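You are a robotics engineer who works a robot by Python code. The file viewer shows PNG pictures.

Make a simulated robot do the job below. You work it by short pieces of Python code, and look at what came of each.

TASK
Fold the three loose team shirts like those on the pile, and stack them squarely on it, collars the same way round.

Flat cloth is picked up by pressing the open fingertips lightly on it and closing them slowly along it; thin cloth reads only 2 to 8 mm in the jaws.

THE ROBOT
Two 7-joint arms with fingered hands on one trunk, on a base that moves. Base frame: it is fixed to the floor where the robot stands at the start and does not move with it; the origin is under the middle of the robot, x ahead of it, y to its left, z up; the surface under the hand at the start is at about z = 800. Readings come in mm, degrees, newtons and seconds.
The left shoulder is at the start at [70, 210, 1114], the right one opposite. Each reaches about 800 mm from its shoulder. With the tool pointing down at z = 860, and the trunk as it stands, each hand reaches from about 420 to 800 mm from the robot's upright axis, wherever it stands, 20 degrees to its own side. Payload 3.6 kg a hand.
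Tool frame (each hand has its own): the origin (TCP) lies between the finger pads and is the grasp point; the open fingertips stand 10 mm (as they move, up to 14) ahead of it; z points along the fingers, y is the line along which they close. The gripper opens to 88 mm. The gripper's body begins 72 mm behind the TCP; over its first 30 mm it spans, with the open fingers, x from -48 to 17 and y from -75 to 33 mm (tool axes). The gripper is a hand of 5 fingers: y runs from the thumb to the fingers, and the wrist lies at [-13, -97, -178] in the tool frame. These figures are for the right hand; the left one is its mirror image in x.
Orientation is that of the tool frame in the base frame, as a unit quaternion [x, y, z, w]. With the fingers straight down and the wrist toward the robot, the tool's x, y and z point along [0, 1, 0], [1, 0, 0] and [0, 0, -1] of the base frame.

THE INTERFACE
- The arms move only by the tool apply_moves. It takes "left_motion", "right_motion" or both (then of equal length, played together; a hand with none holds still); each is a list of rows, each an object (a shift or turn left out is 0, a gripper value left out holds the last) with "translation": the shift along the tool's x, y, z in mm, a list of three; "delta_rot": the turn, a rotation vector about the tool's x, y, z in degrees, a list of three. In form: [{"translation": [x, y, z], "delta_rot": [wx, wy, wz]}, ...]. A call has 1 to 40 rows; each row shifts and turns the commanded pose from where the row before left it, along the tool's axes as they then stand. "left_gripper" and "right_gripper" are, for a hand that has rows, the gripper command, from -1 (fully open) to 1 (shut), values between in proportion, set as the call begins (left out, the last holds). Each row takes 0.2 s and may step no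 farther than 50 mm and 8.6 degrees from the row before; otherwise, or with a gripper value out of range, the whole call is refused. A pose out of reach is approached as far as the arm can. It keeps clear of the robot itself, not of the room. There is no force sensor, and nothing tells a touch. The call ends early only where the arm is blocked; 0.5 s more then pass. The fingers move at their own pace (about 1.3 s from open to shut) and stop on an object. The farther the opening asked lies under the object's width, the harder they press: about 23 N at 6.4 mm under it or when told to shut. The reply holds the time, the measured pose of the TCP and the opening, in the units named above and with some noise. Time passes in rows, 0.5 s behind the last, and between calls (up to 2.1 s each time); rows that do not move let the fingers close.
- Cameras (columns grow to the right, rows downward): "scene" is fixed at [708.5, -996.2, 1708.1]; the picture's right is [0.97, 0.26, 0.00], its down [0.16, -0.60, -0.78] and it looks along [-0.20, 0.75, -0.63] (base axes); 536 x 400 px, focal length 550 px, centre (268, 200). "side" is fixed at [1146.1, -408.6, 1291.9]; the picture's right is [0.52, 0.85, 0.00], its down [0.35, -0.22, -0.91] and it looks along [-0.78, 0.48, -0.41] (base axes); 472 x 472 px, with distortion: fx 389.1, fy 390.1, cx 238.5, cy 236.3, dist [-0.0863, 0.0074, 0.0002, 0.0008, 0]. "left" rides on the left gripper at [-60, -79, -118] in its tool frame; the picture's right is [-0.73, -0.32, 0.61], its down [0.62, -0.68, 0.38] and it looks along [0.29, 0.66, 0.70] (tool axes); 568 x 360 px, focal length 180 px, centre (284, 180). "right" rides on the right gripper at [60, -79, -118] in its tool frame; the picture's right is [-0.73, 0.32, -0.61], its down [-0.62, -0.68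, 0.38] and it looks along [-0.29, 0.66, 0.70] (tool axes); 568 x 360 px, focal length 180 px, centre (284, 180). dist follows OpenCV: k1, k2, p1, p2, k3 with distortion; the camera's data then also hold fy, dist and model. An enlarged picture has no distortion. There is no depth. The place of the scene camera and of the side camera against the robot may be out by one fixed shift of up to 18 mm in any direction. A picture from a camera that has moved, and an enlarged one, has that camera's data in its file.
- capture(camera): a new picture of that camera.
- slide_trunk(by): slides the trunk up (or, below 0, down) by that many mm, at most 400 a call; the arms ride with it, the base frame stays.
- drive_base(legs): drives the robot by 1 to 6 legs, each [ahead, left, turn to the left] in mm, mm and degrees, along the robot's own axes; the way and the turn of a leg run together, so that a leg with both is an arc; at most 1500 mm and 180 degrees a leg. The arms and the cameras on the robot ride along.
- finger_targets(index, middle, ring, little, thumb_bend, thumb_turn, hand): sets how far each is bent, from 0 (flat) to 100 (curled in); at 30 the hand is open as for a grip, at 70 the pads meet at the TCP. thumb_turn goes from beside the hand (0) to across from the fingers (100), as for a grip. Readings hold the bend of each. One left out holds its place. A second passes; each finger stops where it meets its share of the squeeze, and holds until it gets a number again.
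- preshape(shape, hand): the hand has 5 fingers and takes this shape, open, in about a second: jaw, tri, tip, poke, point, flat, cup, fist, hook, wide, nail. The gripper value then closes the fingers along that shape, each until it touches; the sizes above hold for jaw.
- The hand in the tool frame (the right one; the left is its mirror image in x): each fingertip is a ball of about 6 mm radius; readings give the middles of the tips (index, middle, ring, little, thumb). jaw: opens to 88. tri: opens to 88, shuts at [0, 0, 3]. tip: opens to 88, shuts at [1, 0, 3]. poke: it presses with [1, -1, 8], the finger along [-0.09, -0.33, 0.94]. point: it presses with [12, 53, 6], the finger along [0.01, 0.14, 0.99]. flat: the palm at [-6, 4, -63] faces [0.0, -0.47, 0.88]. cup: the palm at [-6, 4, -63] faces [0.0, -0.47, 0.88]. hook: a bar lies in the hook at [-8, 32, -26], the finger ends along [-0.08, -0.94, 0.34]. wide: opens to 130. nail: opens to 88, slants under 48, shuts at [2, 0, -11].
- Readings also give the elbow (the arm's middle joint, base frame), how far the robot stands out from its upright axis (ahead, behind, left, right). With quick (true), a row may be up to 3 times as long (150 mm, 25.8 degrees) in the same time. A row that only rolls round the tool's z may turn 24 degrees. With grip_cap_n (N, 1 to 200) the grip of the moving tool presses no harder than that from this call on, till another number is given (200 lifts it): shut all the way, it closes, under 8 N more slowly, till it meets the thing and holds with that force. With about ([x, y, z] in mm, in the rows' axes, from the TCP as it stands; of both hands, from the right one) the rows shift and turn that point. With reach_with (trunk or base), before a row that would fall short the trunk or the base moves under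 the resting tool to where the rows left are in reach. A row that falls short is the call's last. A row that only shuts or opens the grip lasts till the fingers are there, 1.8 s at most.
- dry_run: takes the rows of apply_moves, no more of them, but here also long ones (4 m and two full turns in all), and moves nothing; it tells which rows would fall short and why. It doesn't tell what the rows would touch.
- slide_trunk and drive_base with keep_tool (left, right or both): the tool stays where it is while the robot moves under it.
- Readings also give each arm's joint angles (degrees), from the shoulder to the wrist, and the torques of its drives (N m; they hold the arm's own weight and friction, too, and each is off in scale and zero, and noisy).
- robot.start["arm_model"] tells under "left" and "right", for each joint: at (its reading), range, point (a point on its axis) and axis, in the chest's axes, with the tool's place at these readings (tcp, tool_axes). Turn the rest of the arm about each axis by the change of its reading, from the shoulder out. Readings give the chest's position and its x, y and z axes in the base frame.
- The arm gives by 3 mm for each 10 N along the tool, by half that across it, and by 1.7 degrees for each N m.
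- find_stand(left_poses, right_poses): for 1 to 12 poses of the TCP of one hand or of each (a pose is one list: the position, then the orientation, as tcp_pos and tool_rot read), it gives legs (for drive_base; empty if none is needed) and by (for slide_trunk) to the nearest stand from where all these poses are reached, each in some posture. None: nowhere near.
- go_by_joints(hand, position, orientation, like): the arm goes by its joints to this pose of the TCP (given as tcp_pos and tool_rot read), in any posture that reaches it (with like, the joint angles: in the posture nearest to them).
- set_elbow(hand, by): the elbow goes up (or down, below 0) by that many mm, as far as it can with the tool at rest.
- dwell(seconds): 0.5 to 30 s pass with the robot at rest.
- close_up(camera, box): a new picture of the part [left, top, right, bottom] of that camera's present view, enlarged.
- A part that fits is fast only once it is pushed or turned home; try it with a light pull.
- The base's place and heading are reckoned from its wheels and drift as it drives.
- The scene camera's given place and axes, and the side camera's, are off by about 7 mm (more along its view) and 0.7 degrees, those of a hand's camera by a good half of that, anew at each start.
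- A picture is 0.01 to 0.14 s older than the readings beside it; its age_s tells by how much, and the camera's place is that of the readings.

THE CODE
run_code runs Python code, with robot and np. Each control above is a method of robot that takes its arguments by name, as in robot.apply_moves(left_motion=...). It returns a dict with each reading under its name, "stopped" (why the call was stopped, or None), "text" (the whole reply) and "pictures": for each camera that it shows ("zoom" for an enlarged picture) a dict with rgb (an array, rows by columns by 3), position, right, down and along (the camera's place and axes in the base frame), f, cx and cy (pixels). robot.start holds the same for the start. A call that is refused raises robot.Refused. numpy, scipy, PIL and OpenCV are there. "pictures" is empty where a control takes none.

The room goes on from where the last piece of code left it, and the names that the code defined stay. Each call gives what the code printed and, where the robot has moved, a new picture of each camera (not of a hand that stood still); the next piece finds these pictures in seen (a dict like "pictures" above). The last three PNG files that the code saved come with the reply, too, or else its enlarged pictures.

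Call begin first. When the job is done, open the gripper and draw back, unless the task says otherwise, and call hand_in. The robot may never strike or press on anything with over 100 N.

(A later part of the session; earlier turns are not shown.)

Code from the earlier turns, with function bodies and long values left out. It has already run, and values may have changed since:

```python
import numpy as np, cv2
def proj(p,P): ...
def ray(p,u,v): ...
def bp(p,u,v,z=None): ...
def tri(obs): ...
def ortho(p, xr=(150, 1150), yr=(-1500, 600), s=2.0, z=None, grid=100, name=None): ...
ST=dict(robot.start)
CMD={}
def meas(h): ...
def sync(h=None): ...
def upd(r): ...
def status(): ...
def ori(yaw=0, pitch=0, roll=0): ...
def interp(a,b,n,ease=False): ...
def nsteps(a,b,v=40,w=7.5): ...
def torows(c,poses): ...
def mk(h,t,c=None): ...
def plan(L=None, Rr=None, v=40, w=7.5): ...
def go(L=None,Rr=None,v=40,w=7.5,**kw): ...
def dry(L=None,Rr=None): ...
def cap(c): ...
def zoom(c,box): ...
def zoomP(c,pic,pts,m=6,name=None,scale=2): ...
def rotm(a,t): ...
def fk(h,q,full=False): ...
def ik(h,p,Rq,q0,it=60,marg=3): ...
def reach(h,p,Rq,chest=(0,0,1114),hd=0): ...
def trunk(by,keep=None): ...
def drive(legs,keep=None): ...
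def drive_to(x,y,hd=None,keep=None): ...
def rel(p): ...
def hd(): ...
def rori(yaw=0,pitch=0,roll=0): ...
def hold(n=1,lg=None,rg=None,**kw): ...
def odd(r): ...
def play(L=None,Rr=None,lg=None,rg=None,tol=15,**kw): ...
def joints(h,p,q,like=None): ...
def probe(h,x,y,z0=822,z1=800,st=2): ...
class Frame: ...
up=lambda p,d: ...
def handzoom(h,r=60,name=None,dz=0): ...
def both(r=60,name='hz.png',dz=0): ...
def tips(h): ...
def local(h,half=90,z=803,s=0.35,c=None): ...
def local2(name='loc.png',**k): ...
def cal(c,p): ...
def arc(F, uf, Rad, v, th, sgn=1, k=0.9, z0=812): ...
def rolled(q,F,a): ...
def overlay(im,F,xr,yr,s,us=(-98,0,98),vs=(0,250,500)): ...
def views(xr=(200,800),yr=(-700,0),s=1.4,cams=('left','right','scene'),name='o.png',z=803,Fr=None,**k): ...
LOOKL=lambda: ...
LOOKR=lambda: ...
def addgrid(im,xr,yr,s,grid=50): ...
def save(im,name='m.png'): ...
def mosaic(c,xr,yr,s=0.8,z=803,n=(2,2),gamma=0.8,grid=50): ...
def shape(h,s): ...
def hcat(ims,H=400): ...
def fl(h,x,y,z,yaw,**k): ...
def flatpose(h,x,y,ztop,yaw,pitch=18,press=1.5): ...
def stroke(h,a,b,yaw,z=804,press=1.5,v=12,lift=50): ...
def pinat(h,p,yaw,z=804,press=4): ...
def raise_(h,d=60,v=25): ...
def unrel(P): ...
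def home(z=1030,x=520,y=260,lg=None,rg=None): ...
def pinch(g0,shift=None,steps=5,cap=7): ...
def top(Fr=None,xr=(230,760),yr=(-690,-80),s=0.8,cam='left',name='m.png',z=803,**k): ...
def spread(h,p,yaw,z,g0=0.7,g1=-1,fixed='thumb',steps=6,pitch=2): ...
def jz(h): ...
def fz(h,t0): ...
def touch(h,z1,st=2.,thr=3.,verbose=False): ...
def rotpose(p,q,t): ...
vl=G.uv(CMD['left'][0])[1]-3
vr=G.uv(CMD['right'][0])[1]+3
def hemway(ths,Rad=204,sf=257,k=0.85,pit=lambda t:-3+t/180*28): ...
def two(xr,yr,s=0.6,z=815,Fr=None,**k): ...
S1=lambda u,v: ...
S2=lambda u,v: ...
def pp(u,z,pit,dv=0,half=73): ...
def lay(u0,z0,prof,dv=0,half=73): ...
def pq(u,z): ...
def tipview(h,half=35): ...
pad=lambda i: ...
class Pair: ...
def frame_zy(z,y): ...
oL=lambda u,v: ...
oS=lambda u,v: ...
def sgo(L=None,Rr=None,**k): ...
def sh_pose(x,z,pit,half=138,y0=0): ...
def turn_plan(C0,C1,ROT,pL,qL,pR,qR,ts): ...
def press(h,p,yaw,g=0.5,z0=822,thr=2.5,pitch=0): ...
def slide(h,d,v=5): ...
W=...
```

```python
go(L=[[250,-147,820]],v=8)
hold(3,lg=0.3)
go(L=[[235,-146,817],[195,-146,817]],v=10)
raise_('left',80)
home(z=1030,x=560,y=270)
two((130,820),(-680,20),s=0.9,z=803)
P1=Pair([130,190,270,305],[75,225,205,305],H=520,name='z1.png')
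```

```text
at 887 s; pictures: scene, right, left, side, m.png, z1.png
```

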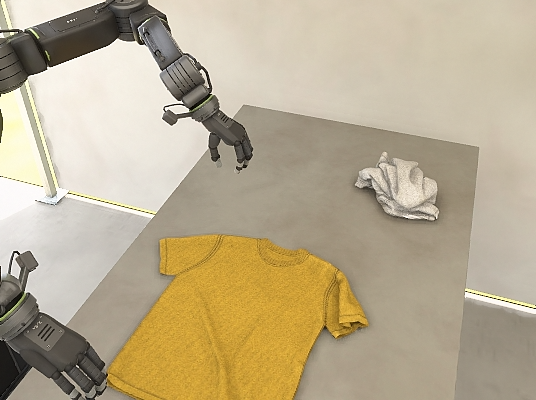

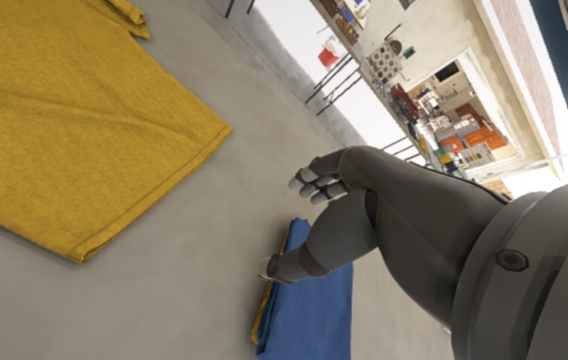

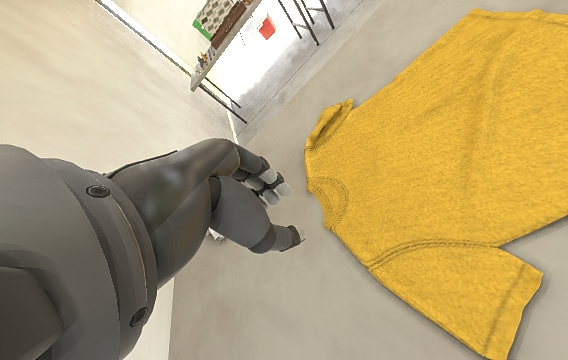

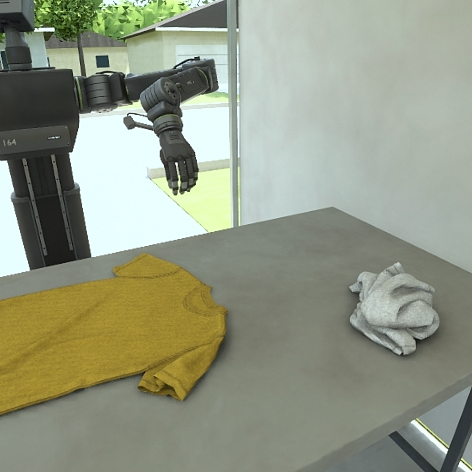

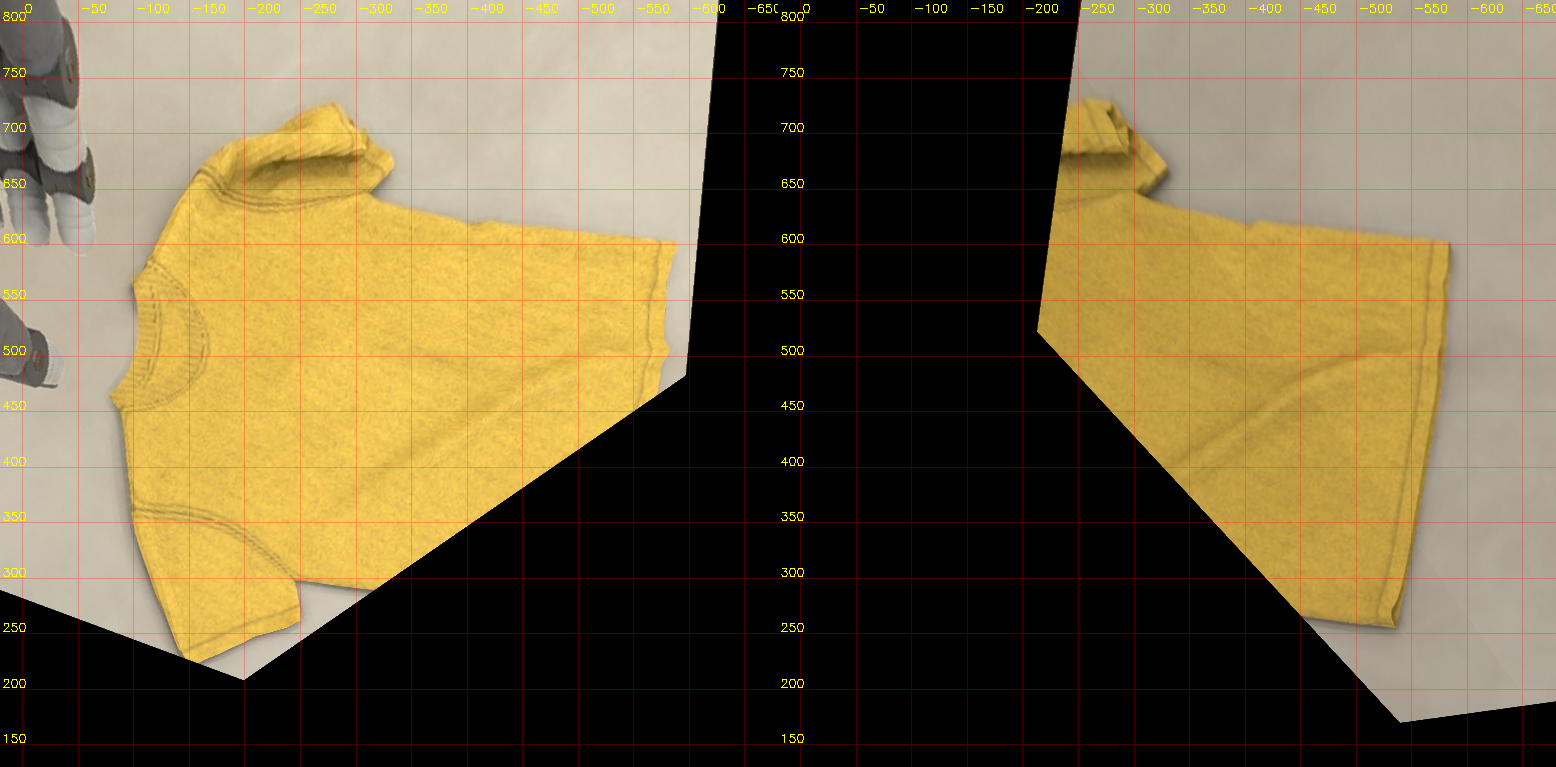

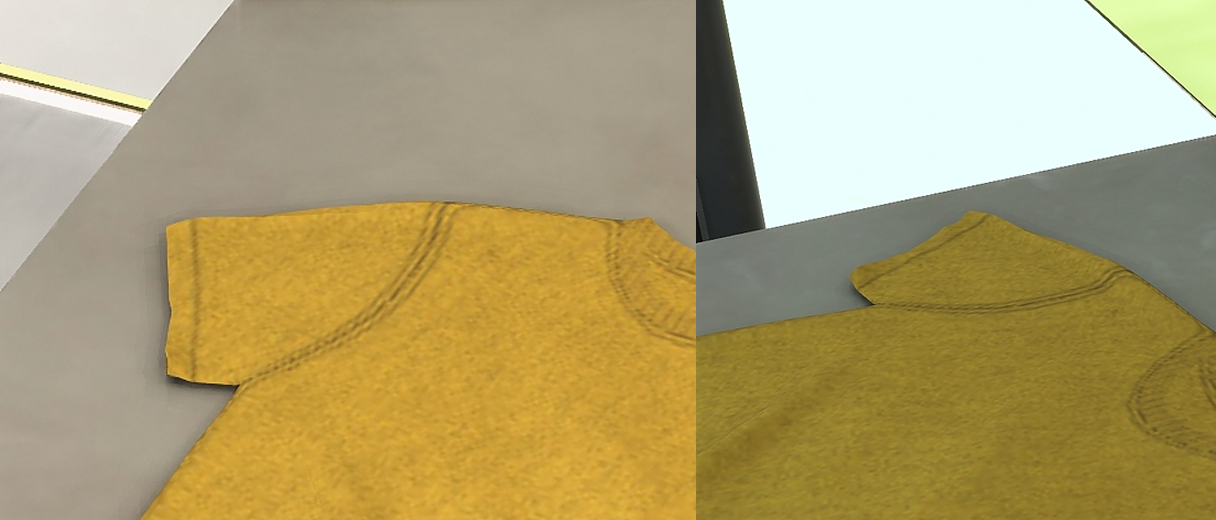

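```python
Y=Frame((514,-89),-10.6)
for n,p in dict(cuff=(222,-143),cuffb=(260,-250),pit=(298,-245),hem=(255,-536),fpit=(644,-313),fhem=(602,-585),sh=(360,-100),fsh=(665,-165)).items(): print(n,np.round(Y.uv(np.array([p[0],p[1],800.]))))
trunk(15)
pl=Y.p(-262,128,850); pr=Y.p(-160,455,850)
sgo(L=[(up(pl,60),ori(Y.ang+10,5)),pl],Rr=[(up(pr,60),ori(Y.ang,5)),pr],lg=0.35,rg=0.35)
local2(z=802); print(pl,pr)
```

```text
cuff [-277.  107.]
cuffb [-220.  205.]
pit [-184.  193.]
hem [-172.  487.]
fpit [169. 196.]
fhem [178. 471.]
sh [-149.   39.]
fsh [162.  47.]
[ 232.92516564 -166.62047083  850.        ] [ 273.03247961 -506.80336777  850.        ]
at 891 s; pictures: scene, right, left, side, loc.png
```

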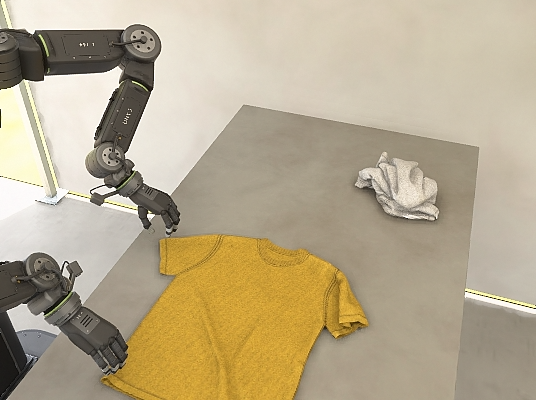

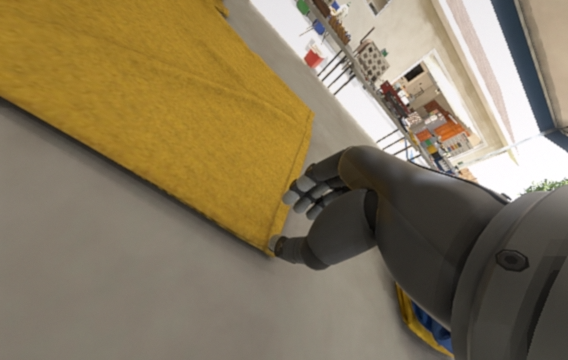

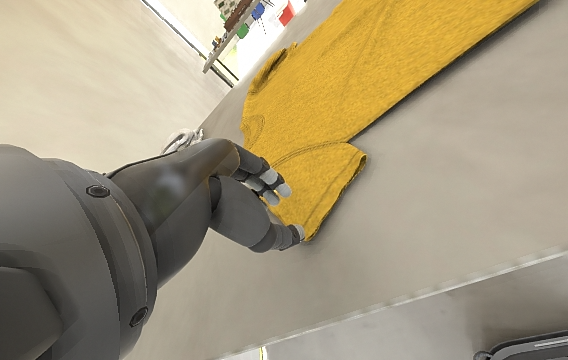

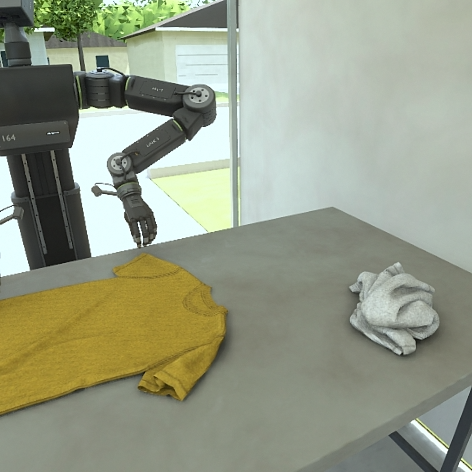

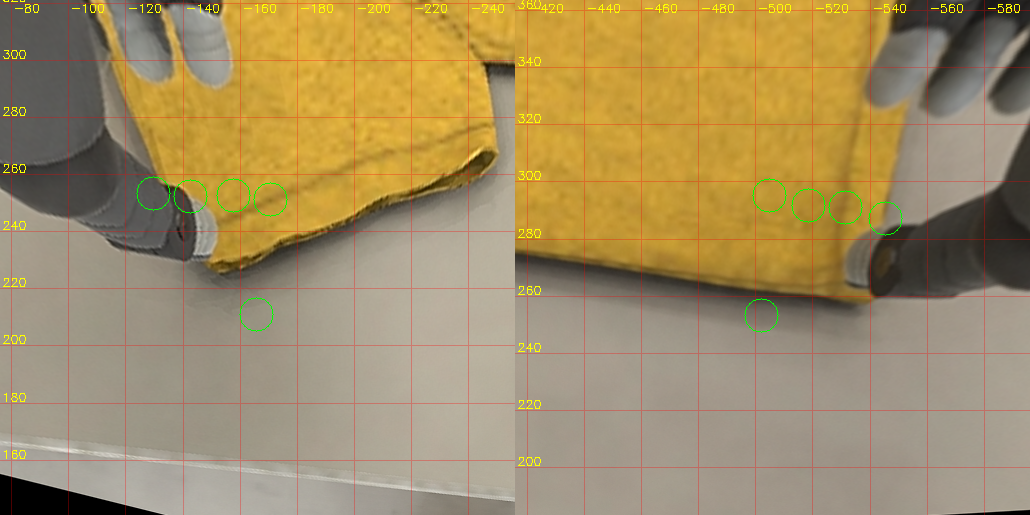

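```python
pl=CMD['left'][0]+[8,0,0]; pr=CMD['right'][0]+[-1,2,0]
pl[2]=pr[2]=825; go(L=[pl],Rr=[pr]); pl[2]=pr[2]=809; go(L=[pl],Rr=[pr],v=8)
dl=np.array([1,0,0.]); 
pinch({'left':0.35,'right':0.35},{'left':14*dl,'right':14*np.array(Y.u)},steps=5,cap=9)
ul,vl=Y.uv(CMD['left'][0]); ur,vr=Y.uv(CMD['right'][0]); print(ul,vl,ur,vr)
go(L=[up(CMD['left'][0],25)],Rr=[CMD['right'][0]+[-6,-6,14]],v=10)
print(ST['left_finger_gap'],ST['right_finger_gap']); _=both(60)
```

```text
Traceback (most recent call last):
  File "code136", line 4, in <module>
    pinch({'left':0.35,'right':0.35},{'left':14*dl,'right':14*np.array(Y.u)},steps=5,cap=9)
    ~~~~~^^^^^^^^^^^^^^^^^^^^^^^^^^^^^^^^^^^^^^^^^^^^^^^^^^^^^^^^^^^^^^^^^^^^^^^^^^^^^^^^^^
  File "code58", line 8, in pinch
    P={h:[(st[h][0]+(np.array(shift[h]) if shift else 0)*f,st[h][1])] for h in hands}
           ~~~~~~~~^~~~~~~~~~~~~~~~~~~~~~~~~~~~~~~~~~~~~~~
ValueError: operands could not be broadcast together with shapes (3,) (2,)
at 892 s; pictures: scene, right, left, side
```

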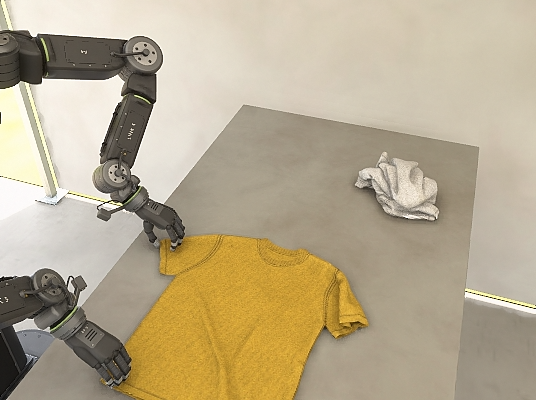

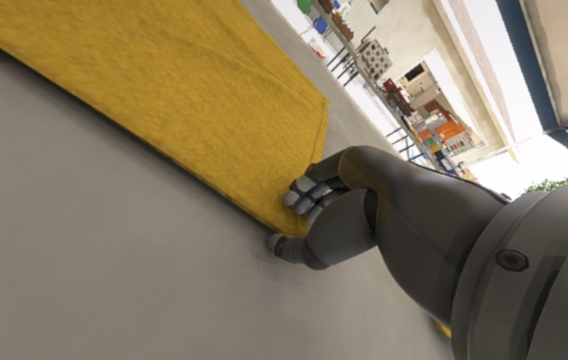

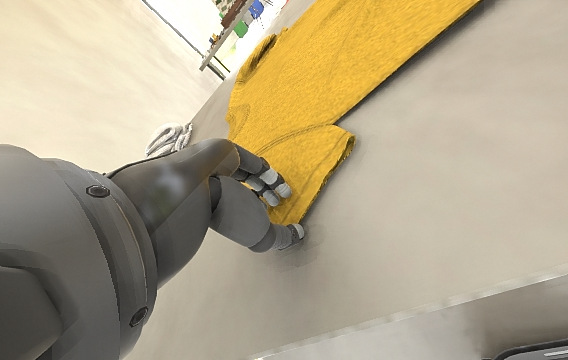

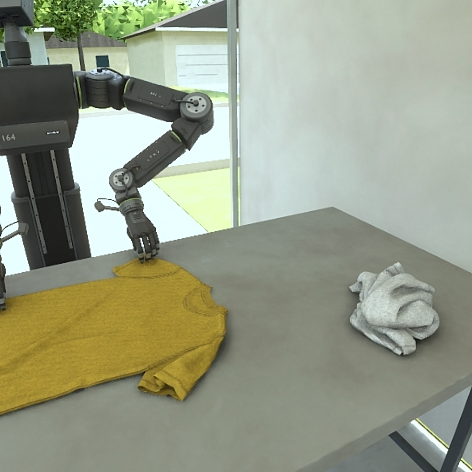

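```python
U3=lambda F:np.array([F.u[0],F.u[1],0.]); V3=lambda F:np.array([F.v[0],F.v[1],0.])
pinch({'left':0.35,'right':0.35},{'left':14*dl,'right':14*U3(Y)},steps=5,cap=9)
ul,vl=Y.uv(CMD['left'][0]); ur,vr=Y.uv(CMD['right'][0]); print(ul,vl,ur,vr)
go(L=[up(CMD['left'][0],25)],Rr=[CMD['right'][0]+[-6,-6,14]],v=10)
print(ST['left_finger_gap'],ST['right_finger_gap']); _=both(60)
```

```text
{'left': 6.5, 'right': 4.5}
-240.37542231870984 123.95307028652016 -147.35083805037502 453.21808065231363
6.1 4.4
at 900 s; pictures: scene, right, left, side, hz.png
```

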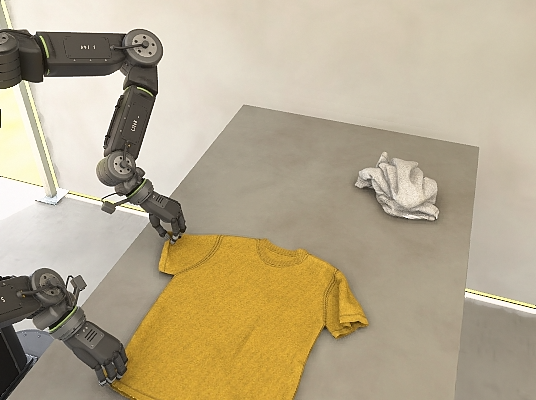

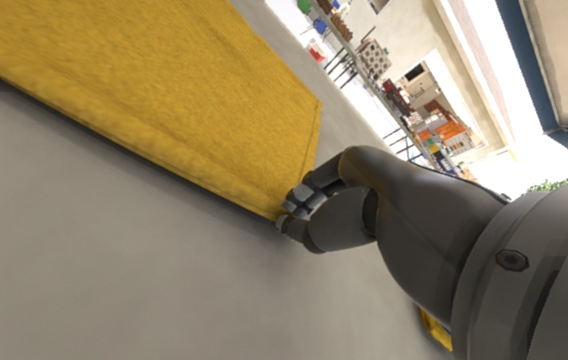

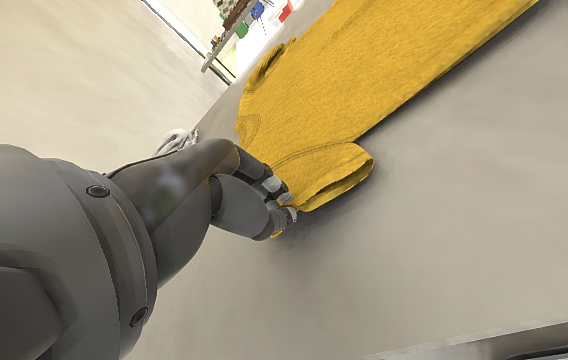

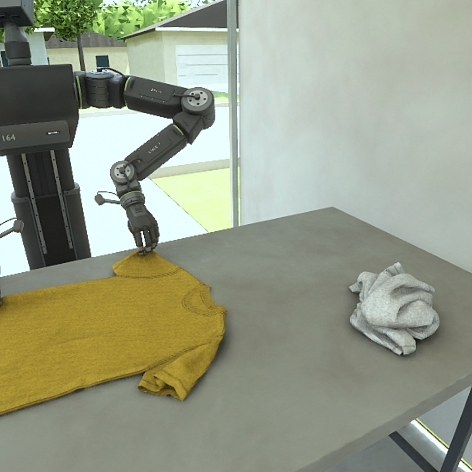

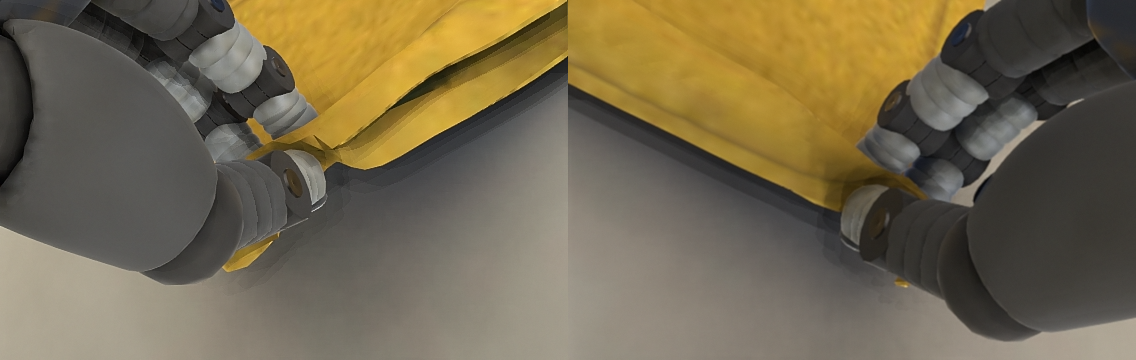

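```python
uf=-101
ul,vl=-240,124; ur,vr=Y.uv(CMD['right'][0]); print(ur,vr)
RL=abs(ul-uf); RR=abs(ur-uf)
def sideway(F,uf,RL,RR,vl,vr,ths,sgn,yl,yr,pit,k=0.93,zr=0):
    L=[(arc(F,uf,RL,vl,t,sgn=sgn,k=k),ori(F.ang+yl*np.cos(np.radians(t)),pit(t))) for t in ths]
    Rr=[(up(arc(F,uf,RR,vr,t,sgn=sgn,k=k),zr*t/180),ori(F.ang+yr*np.cos(np.radians(t)),pit(t))) for t in ths]
    return L,Rr
L,Rr=sideway(Y,uf,RL,RR,vl,vr,[25,45,65,85,105,125,145],1,10,0,lambda t:5+t/180*10,zr=8)
sgo(L,Rr,v=22)
print(ST['left_finger_gap'],ST['right_finger_gap'])
P1=Pair([110,190,380,400],[0,225,240,420],H=520,name='z1.png')
```

```text
-152.144742041596 460.2194008508872
6.0 4.4
at 904 s; pictures: scene, right, left, side, z1.png
```

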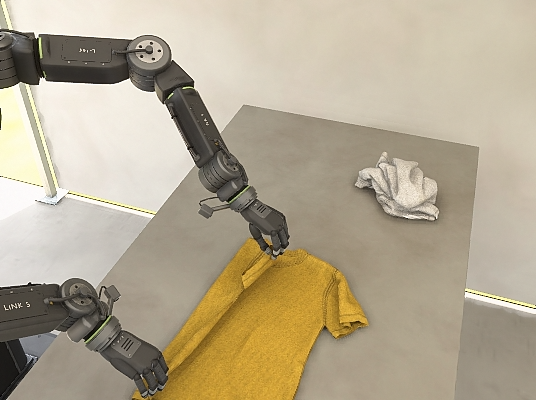

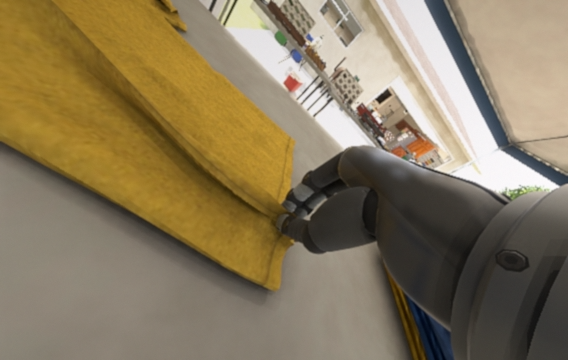

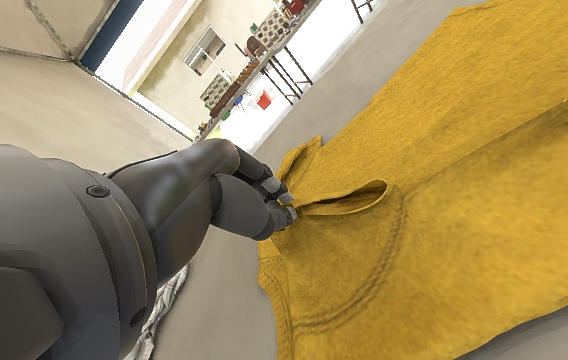

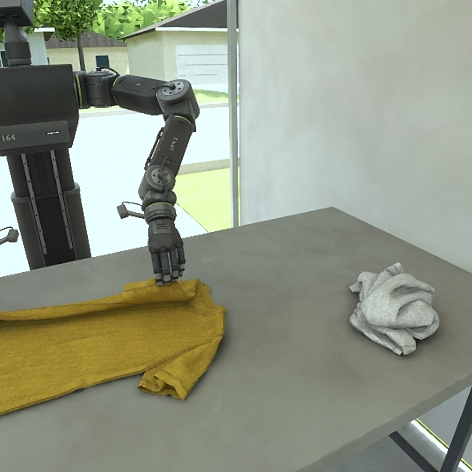

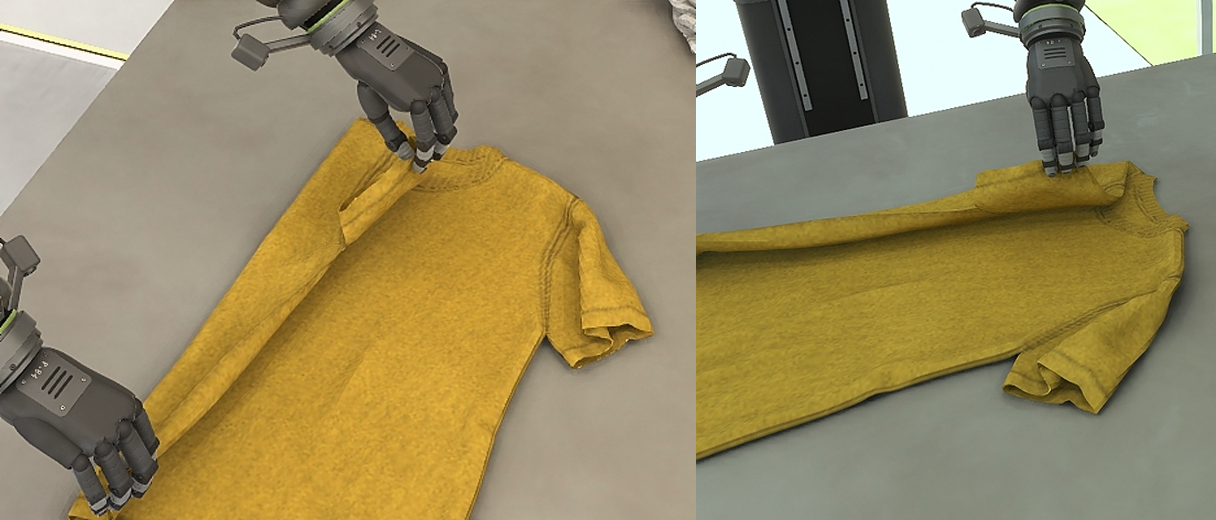

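```python
L=[(arc(Y,uf,RL,vl,160,k=0.93),ori(Y.ang-9,14)),(Y.p(uf+RL-1,vl,832),ori(Y.ang-10,15))]
Rr=[(Y.p(uf+RR-3,vr,835),ori(Y.ang,14)),(Y.p(uf+RR,vr,827),ori(Y.ang,15))]
sgo(L,Rr,v=15)
two((250,760),(-640,-20),s=0.9,z=806,Fr=Y,us=(-98,0,98),vs=(0,257,480))
```

```text
at 906 s; pictures: scene, right, left, side, m.png
```

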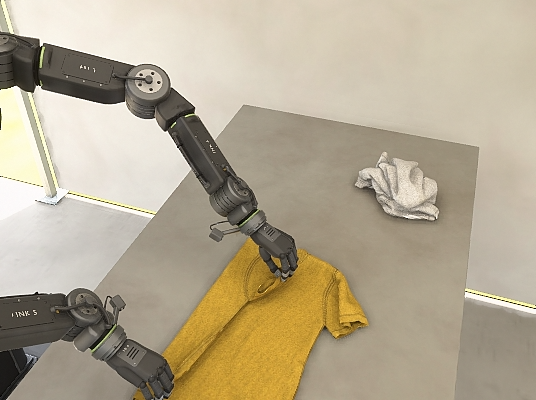

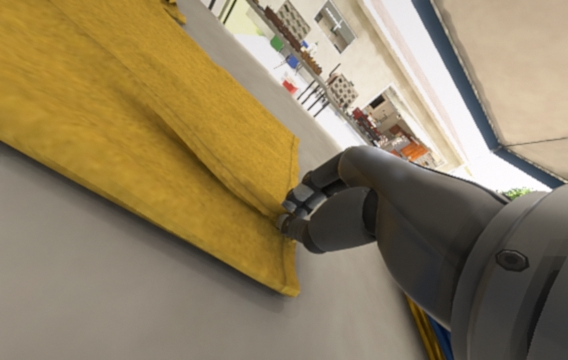

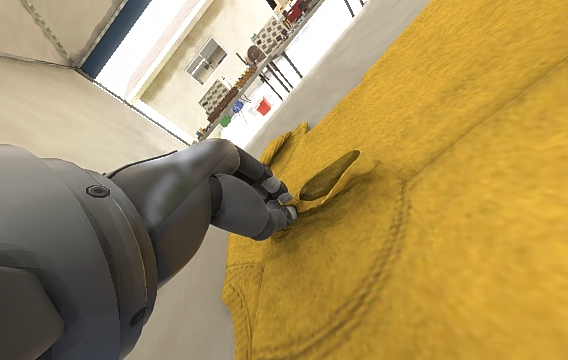

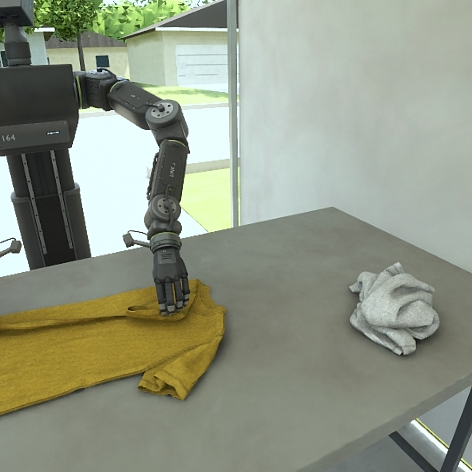

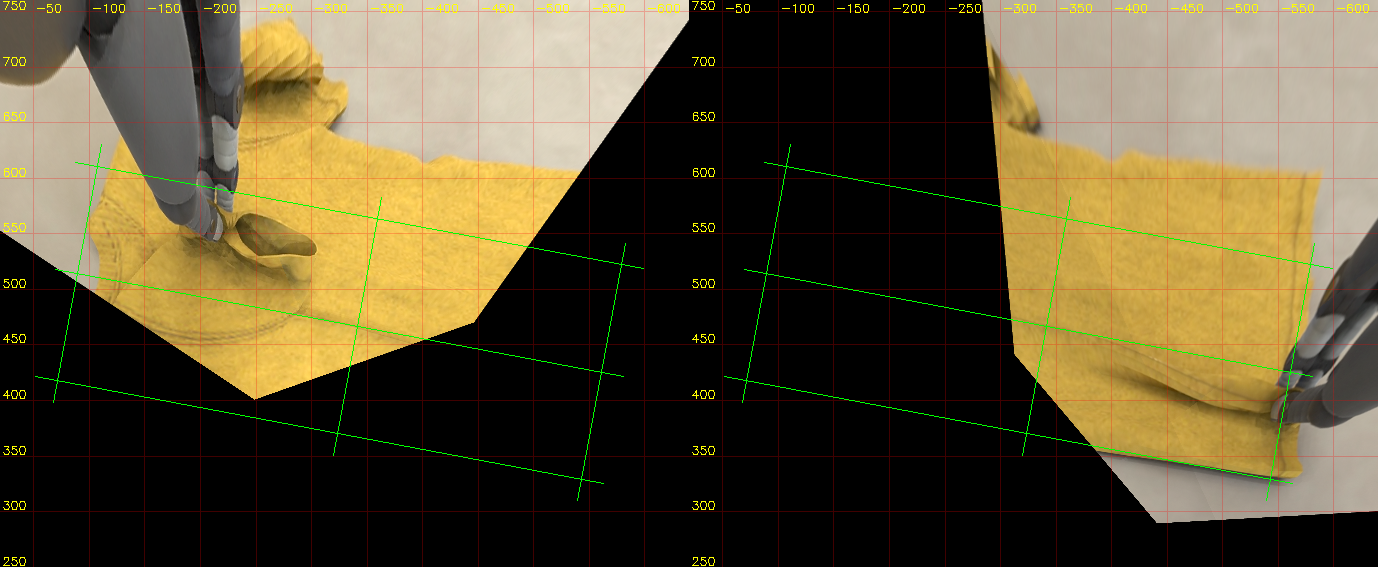

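```python
hold(4,lg=0.3,rg=0.3)
go(L=[Y.p(uf+RL+15,vl,829),Y.p(uf+RL+62,vl+4,828)],Rr=[Y.p(uf+RR+15,vr,825),Y.p(uf+RR+60,vr,824)],v=12)
go(L=[up(CMD['left'][0],70)],Rr=[up(CMD['right'][0],70)])
home(z=1040,x=560,y=270)
two((250,780),(-640,-20),s=0.85,z=806,Fr=Y,us=(-98,0,98),vs=(0,257,480))
```

```text
NOTE {'left hand out of reach, approached as far as the arm can': 'row 4 (row 4: joint 3 at its end (1 is at the shoulder); short by 8.0 mm and 0.0 degrees)'}
STOPPED: None err 29.853263314470304
left [ 561.  -222.2  828.2] err [-27.7  11.    0.2] rot err 0.5 gap 30.8 J [80.7, 11.3, -146.9, 35.7, 62.4, 2.3, 75.1]
right [ 417.9 -539.4  824.7] err [-21.4   3.8   0.7] rot err 0.3 gap 31.1 J [77.7, 29.2, -117.6, 82.2, 15.4, -49.5, 106.2]
t 909.3 base [-197.8, -325.9, -6.2] chest [-193.3, -324.9, 1212.9]
Traceback (most recent call last):
  File "code140", line 2, in <module>
    go(L=[Y.p(uf+RL+15,vl,829),Y.p(uf+RL+62,vl+4,828)],Rr=[Y.p(uf+RR+15,vr,825),Y.p(uf+RR+60,vr,824)],v=12)
    ~~^^^^^^^^^^^^^^^^^^^^^^^^^^^^^^^^^^^^^^^^^^^^^^^^^^^^^^^^^^^^^^^^^^^^^^^^^^^^^^^^^^^^^^^^^^^^^^^^^^^^^
  File "code3", line 71, in go
    PL,PR=plan(L,Rr,v,w); return play(PL,PR,**kw)
                                 ~~~~^^^^^^^^^^^^
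  File "code17", line 23, in play
    print('STOPPED:',r['stopped'],'err',err); status(); sync(); raise RuntimeError('short or stopped')
                                                                ^^^^^^^^^^^^^^^^^^^^^^^^^^^^^^^^^^^^^^
RuntimeError: short or stopped
at 909 s; pictures: scene, right, left, side
```

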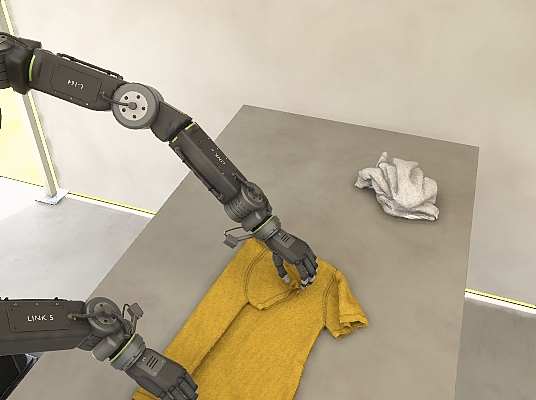

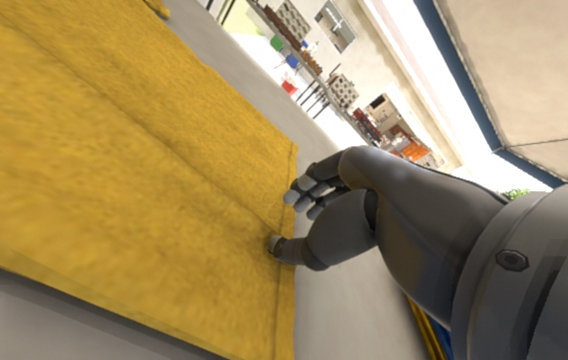

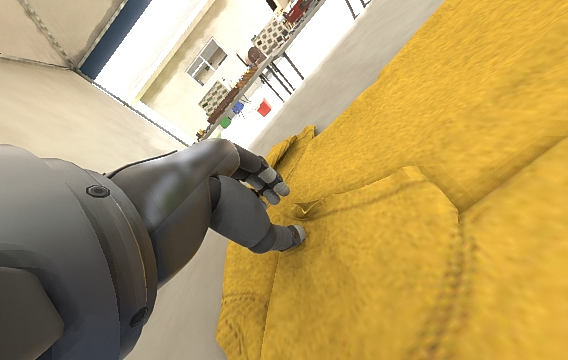

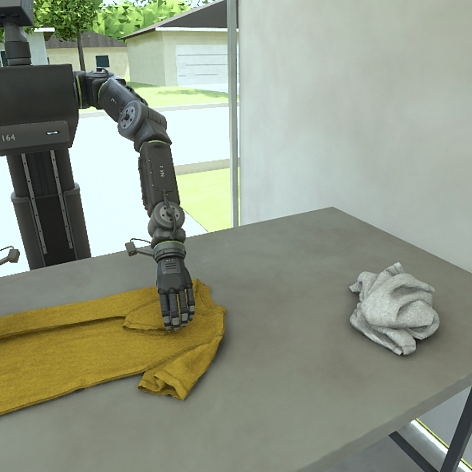

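```python
go(L=[CMD['left'][0]+[0,0,70]],Rr=[up(CMD['right'][0],70)])
home(z=1040,x=540,y=270)
drive_to(-130,-325); trunk(-40)
two((250,780),(-640,-20),s=0.85,z=806,Fr=Y,us=(-98,0,98),vs=(0,257,480))
P1=Pair([200,220,380,360],[80,260,240,410],H=520,name='z1.png')
```

```text
at 917 s; pictures: scene, right, left, side, m.png, z1.png
```

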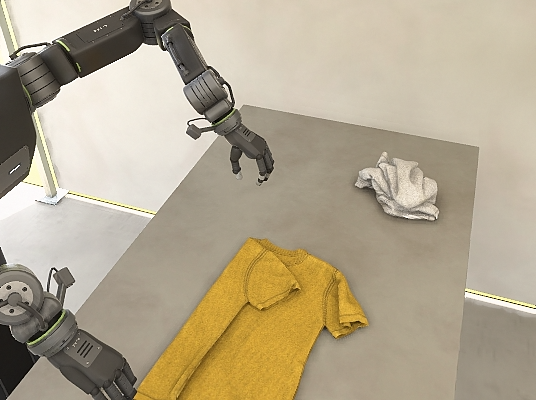

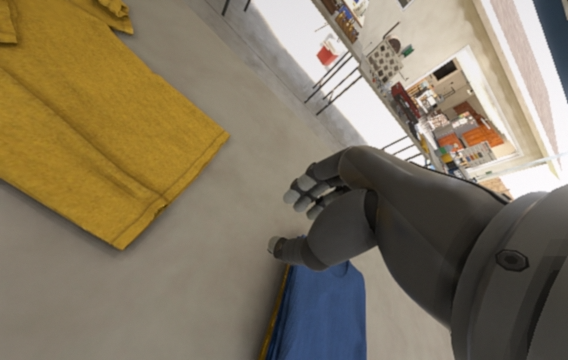

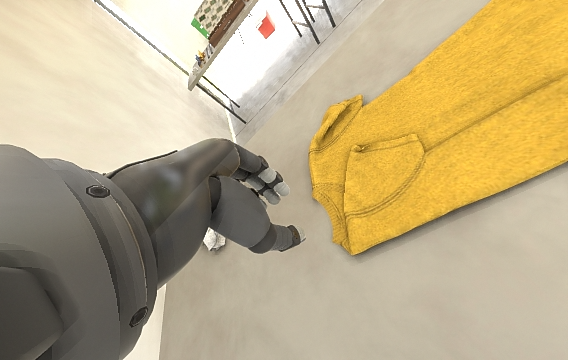

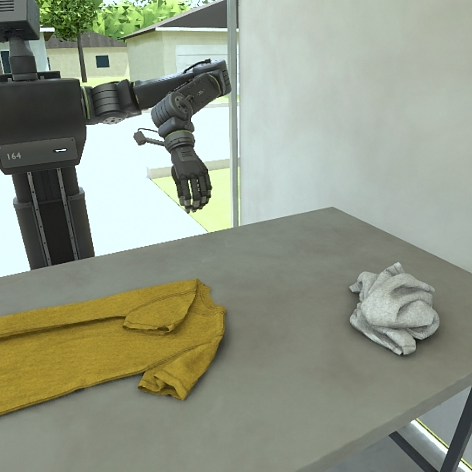

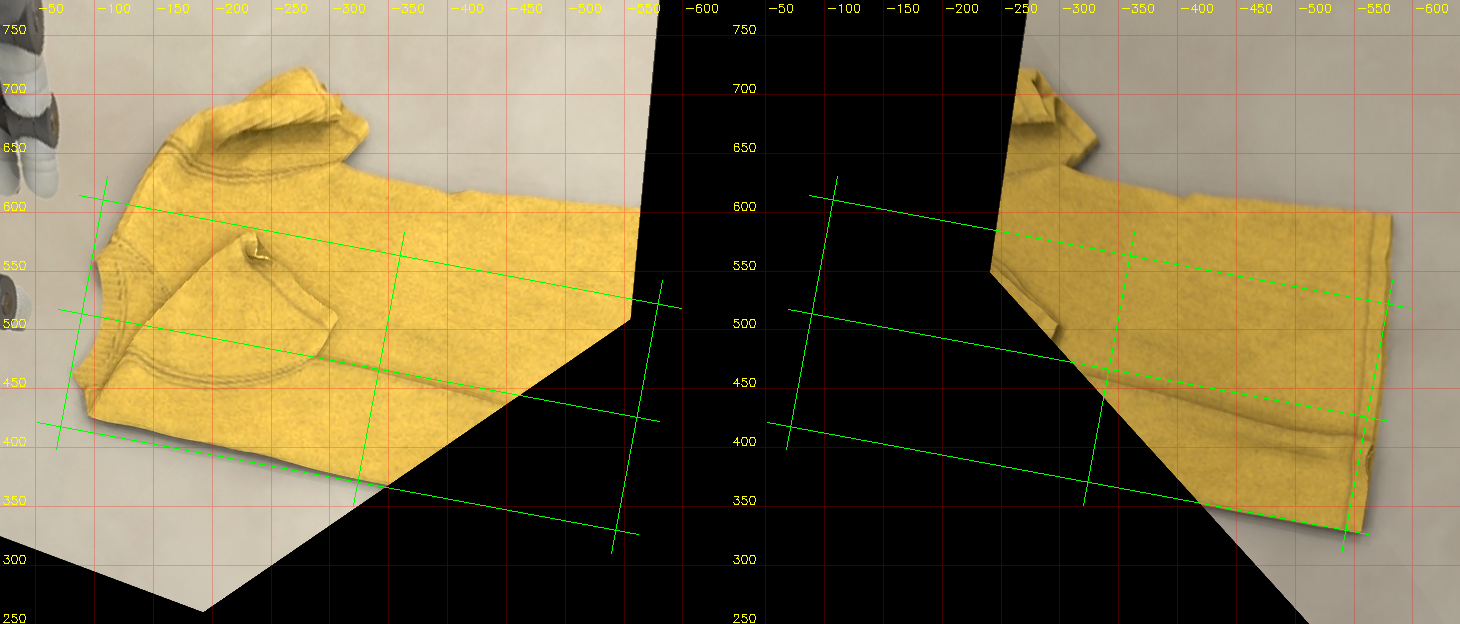

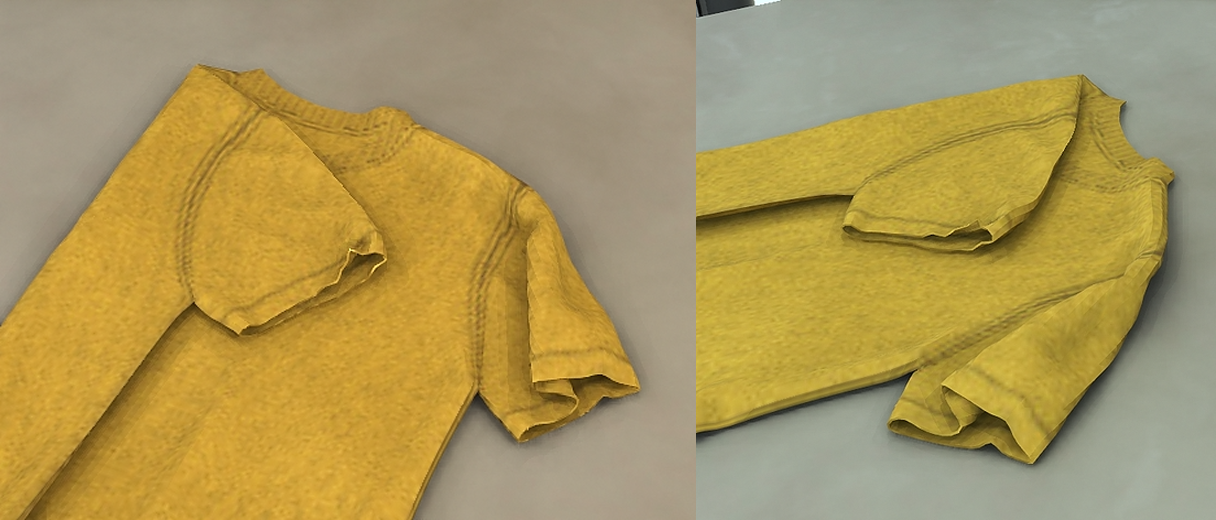

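```python
pL=Y.p(-62,90,0); pR=Y.p(-62,390,0)
zl=press('left',pL[:2],Y.ang,g=0.45,z0=828); zr=press('right',pR[:2],Y.ang,g=0.45,z0=826)
pL,qL=CMD['left']; pR,qR=CMD['right']
C0=(pL+pR)/2; C1=C0+[-85,0,0]
L,Rr=turn_plan(C0,C1,4.5,pL,qL,pR,qR,np.linspace(0,1,9)[1:])
sgo(L,Rr,v=12)
go(L=[up(CMD['left'][0],60)],Rr=[up(CMD['right'][0],60)],v=20)
home(z=1020,x=500,y=270)
two((200,720),(-640,-20),s=0.85,z=806)
```

```text
left touch [(824, -0.9), (822, -0.2), (820, -0.6), (818, 0.6), (816, 1.0), (814, 1.8), (812, 4.7)]
right touch [(822, -0.1), (820, 0.3), (818, 0.0), (816, 1.3), (814, 3.0)]
at 939 s; pictures: scene, right, left, side, m.png
```

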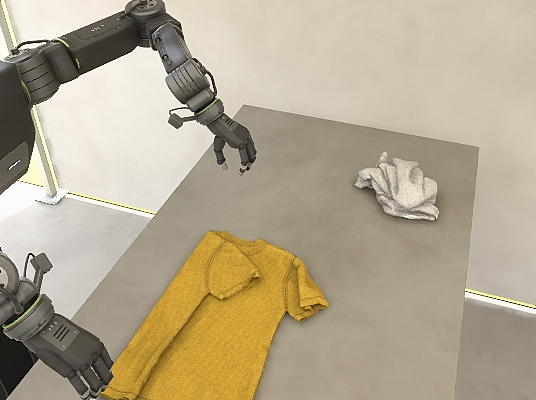

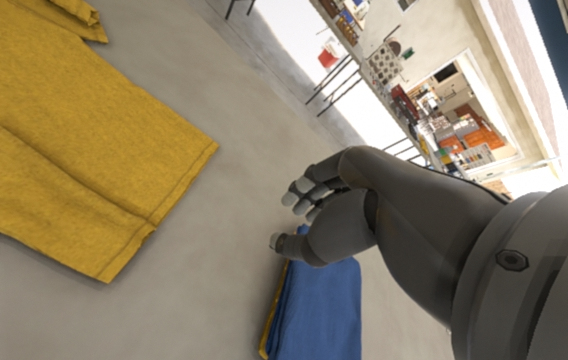

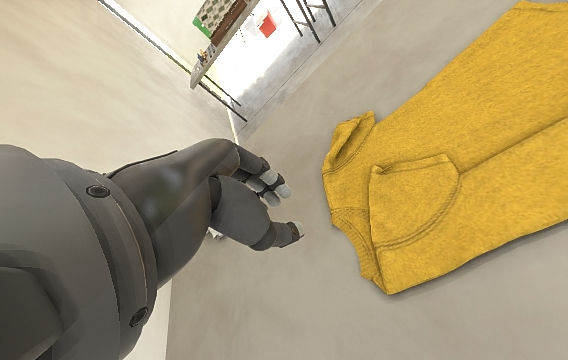

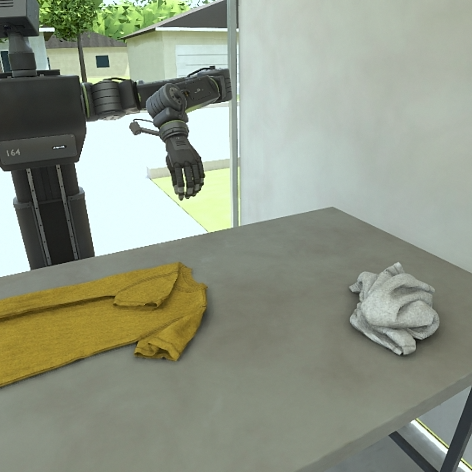

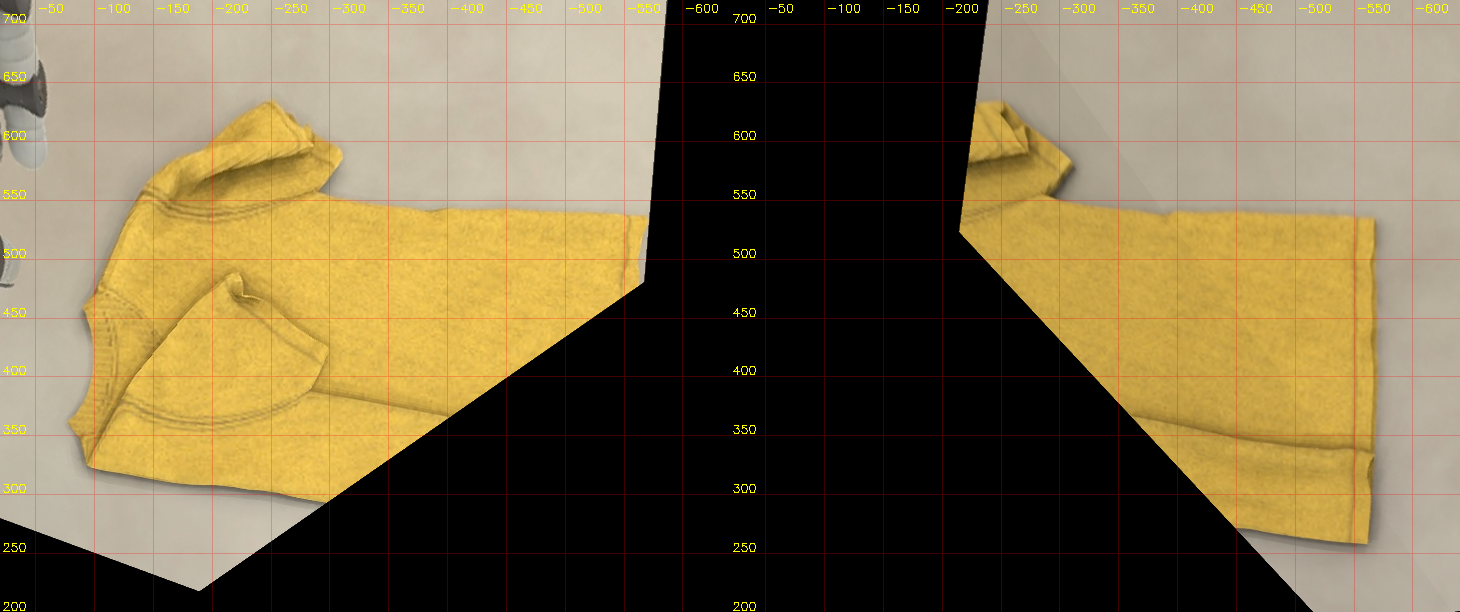

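```python
drive_to(-60,-325); trunk(-40)
sgo(L=[([620,-247,880],ori(0,0)),[620,-247,850]],lg=0.9)
save(local('left',half=100,z=806),'loc.png')
```

```text
at 944 s; pictures: scene, right, left, side, loc.png
```

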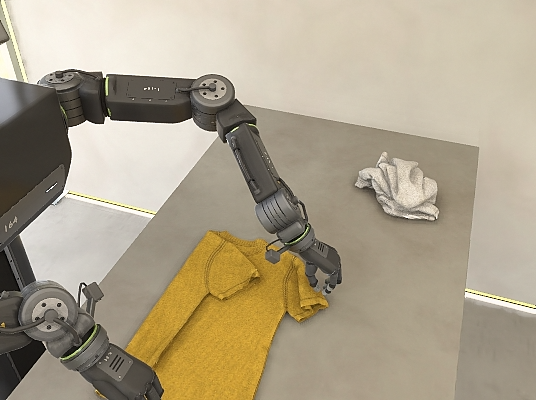

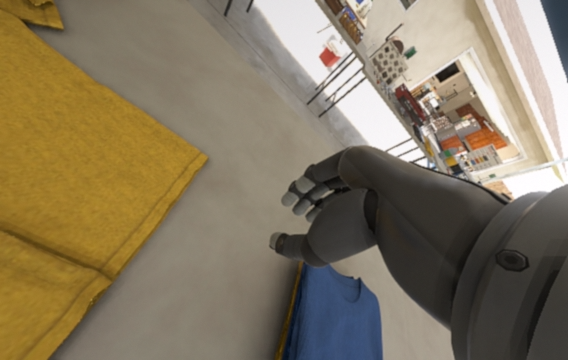

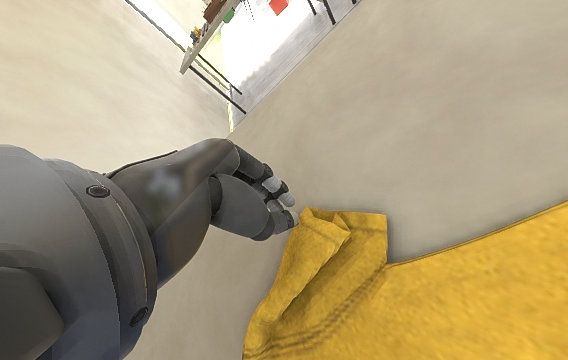

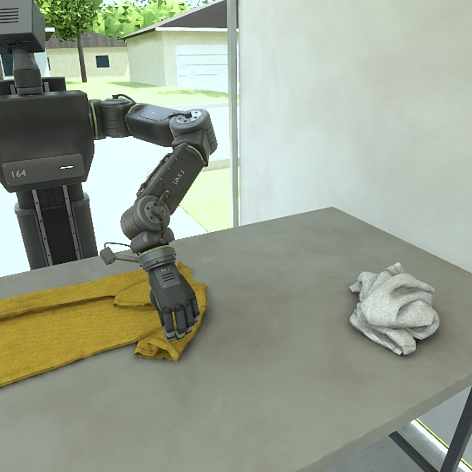

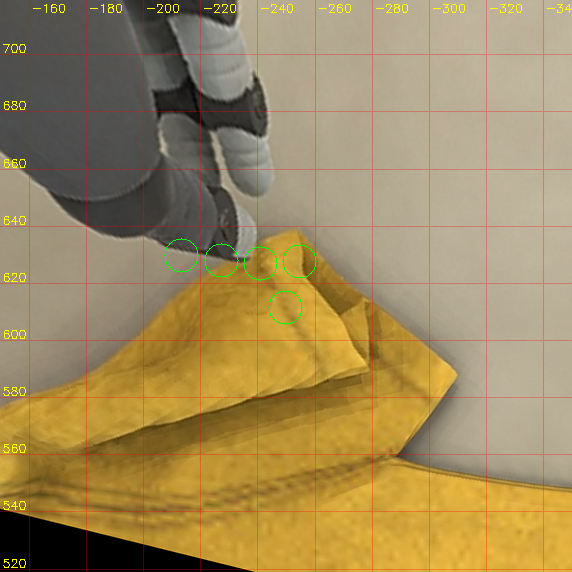

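```python
sgo(L=[([562,-262,850],ori(15,0)),[562,-262,825]]); go(L=[[562,-262,815]],v=8)
sgo(L=[[600,-250,815],[640,-238,815],[685,-224,815]],v=10)
raise_('left',60); sgo(L=[([590,-200,930],ori(0,0))])
save(local('left',half=110,z=806,c=[610,-240,0]),'loc.png')
P1=Pair([240,230,370,345],[110,285,240,385],H=520,name='z1.png')
```

```text
at 952 s; pictures: scene, left, side, loc.png, z1.png
```

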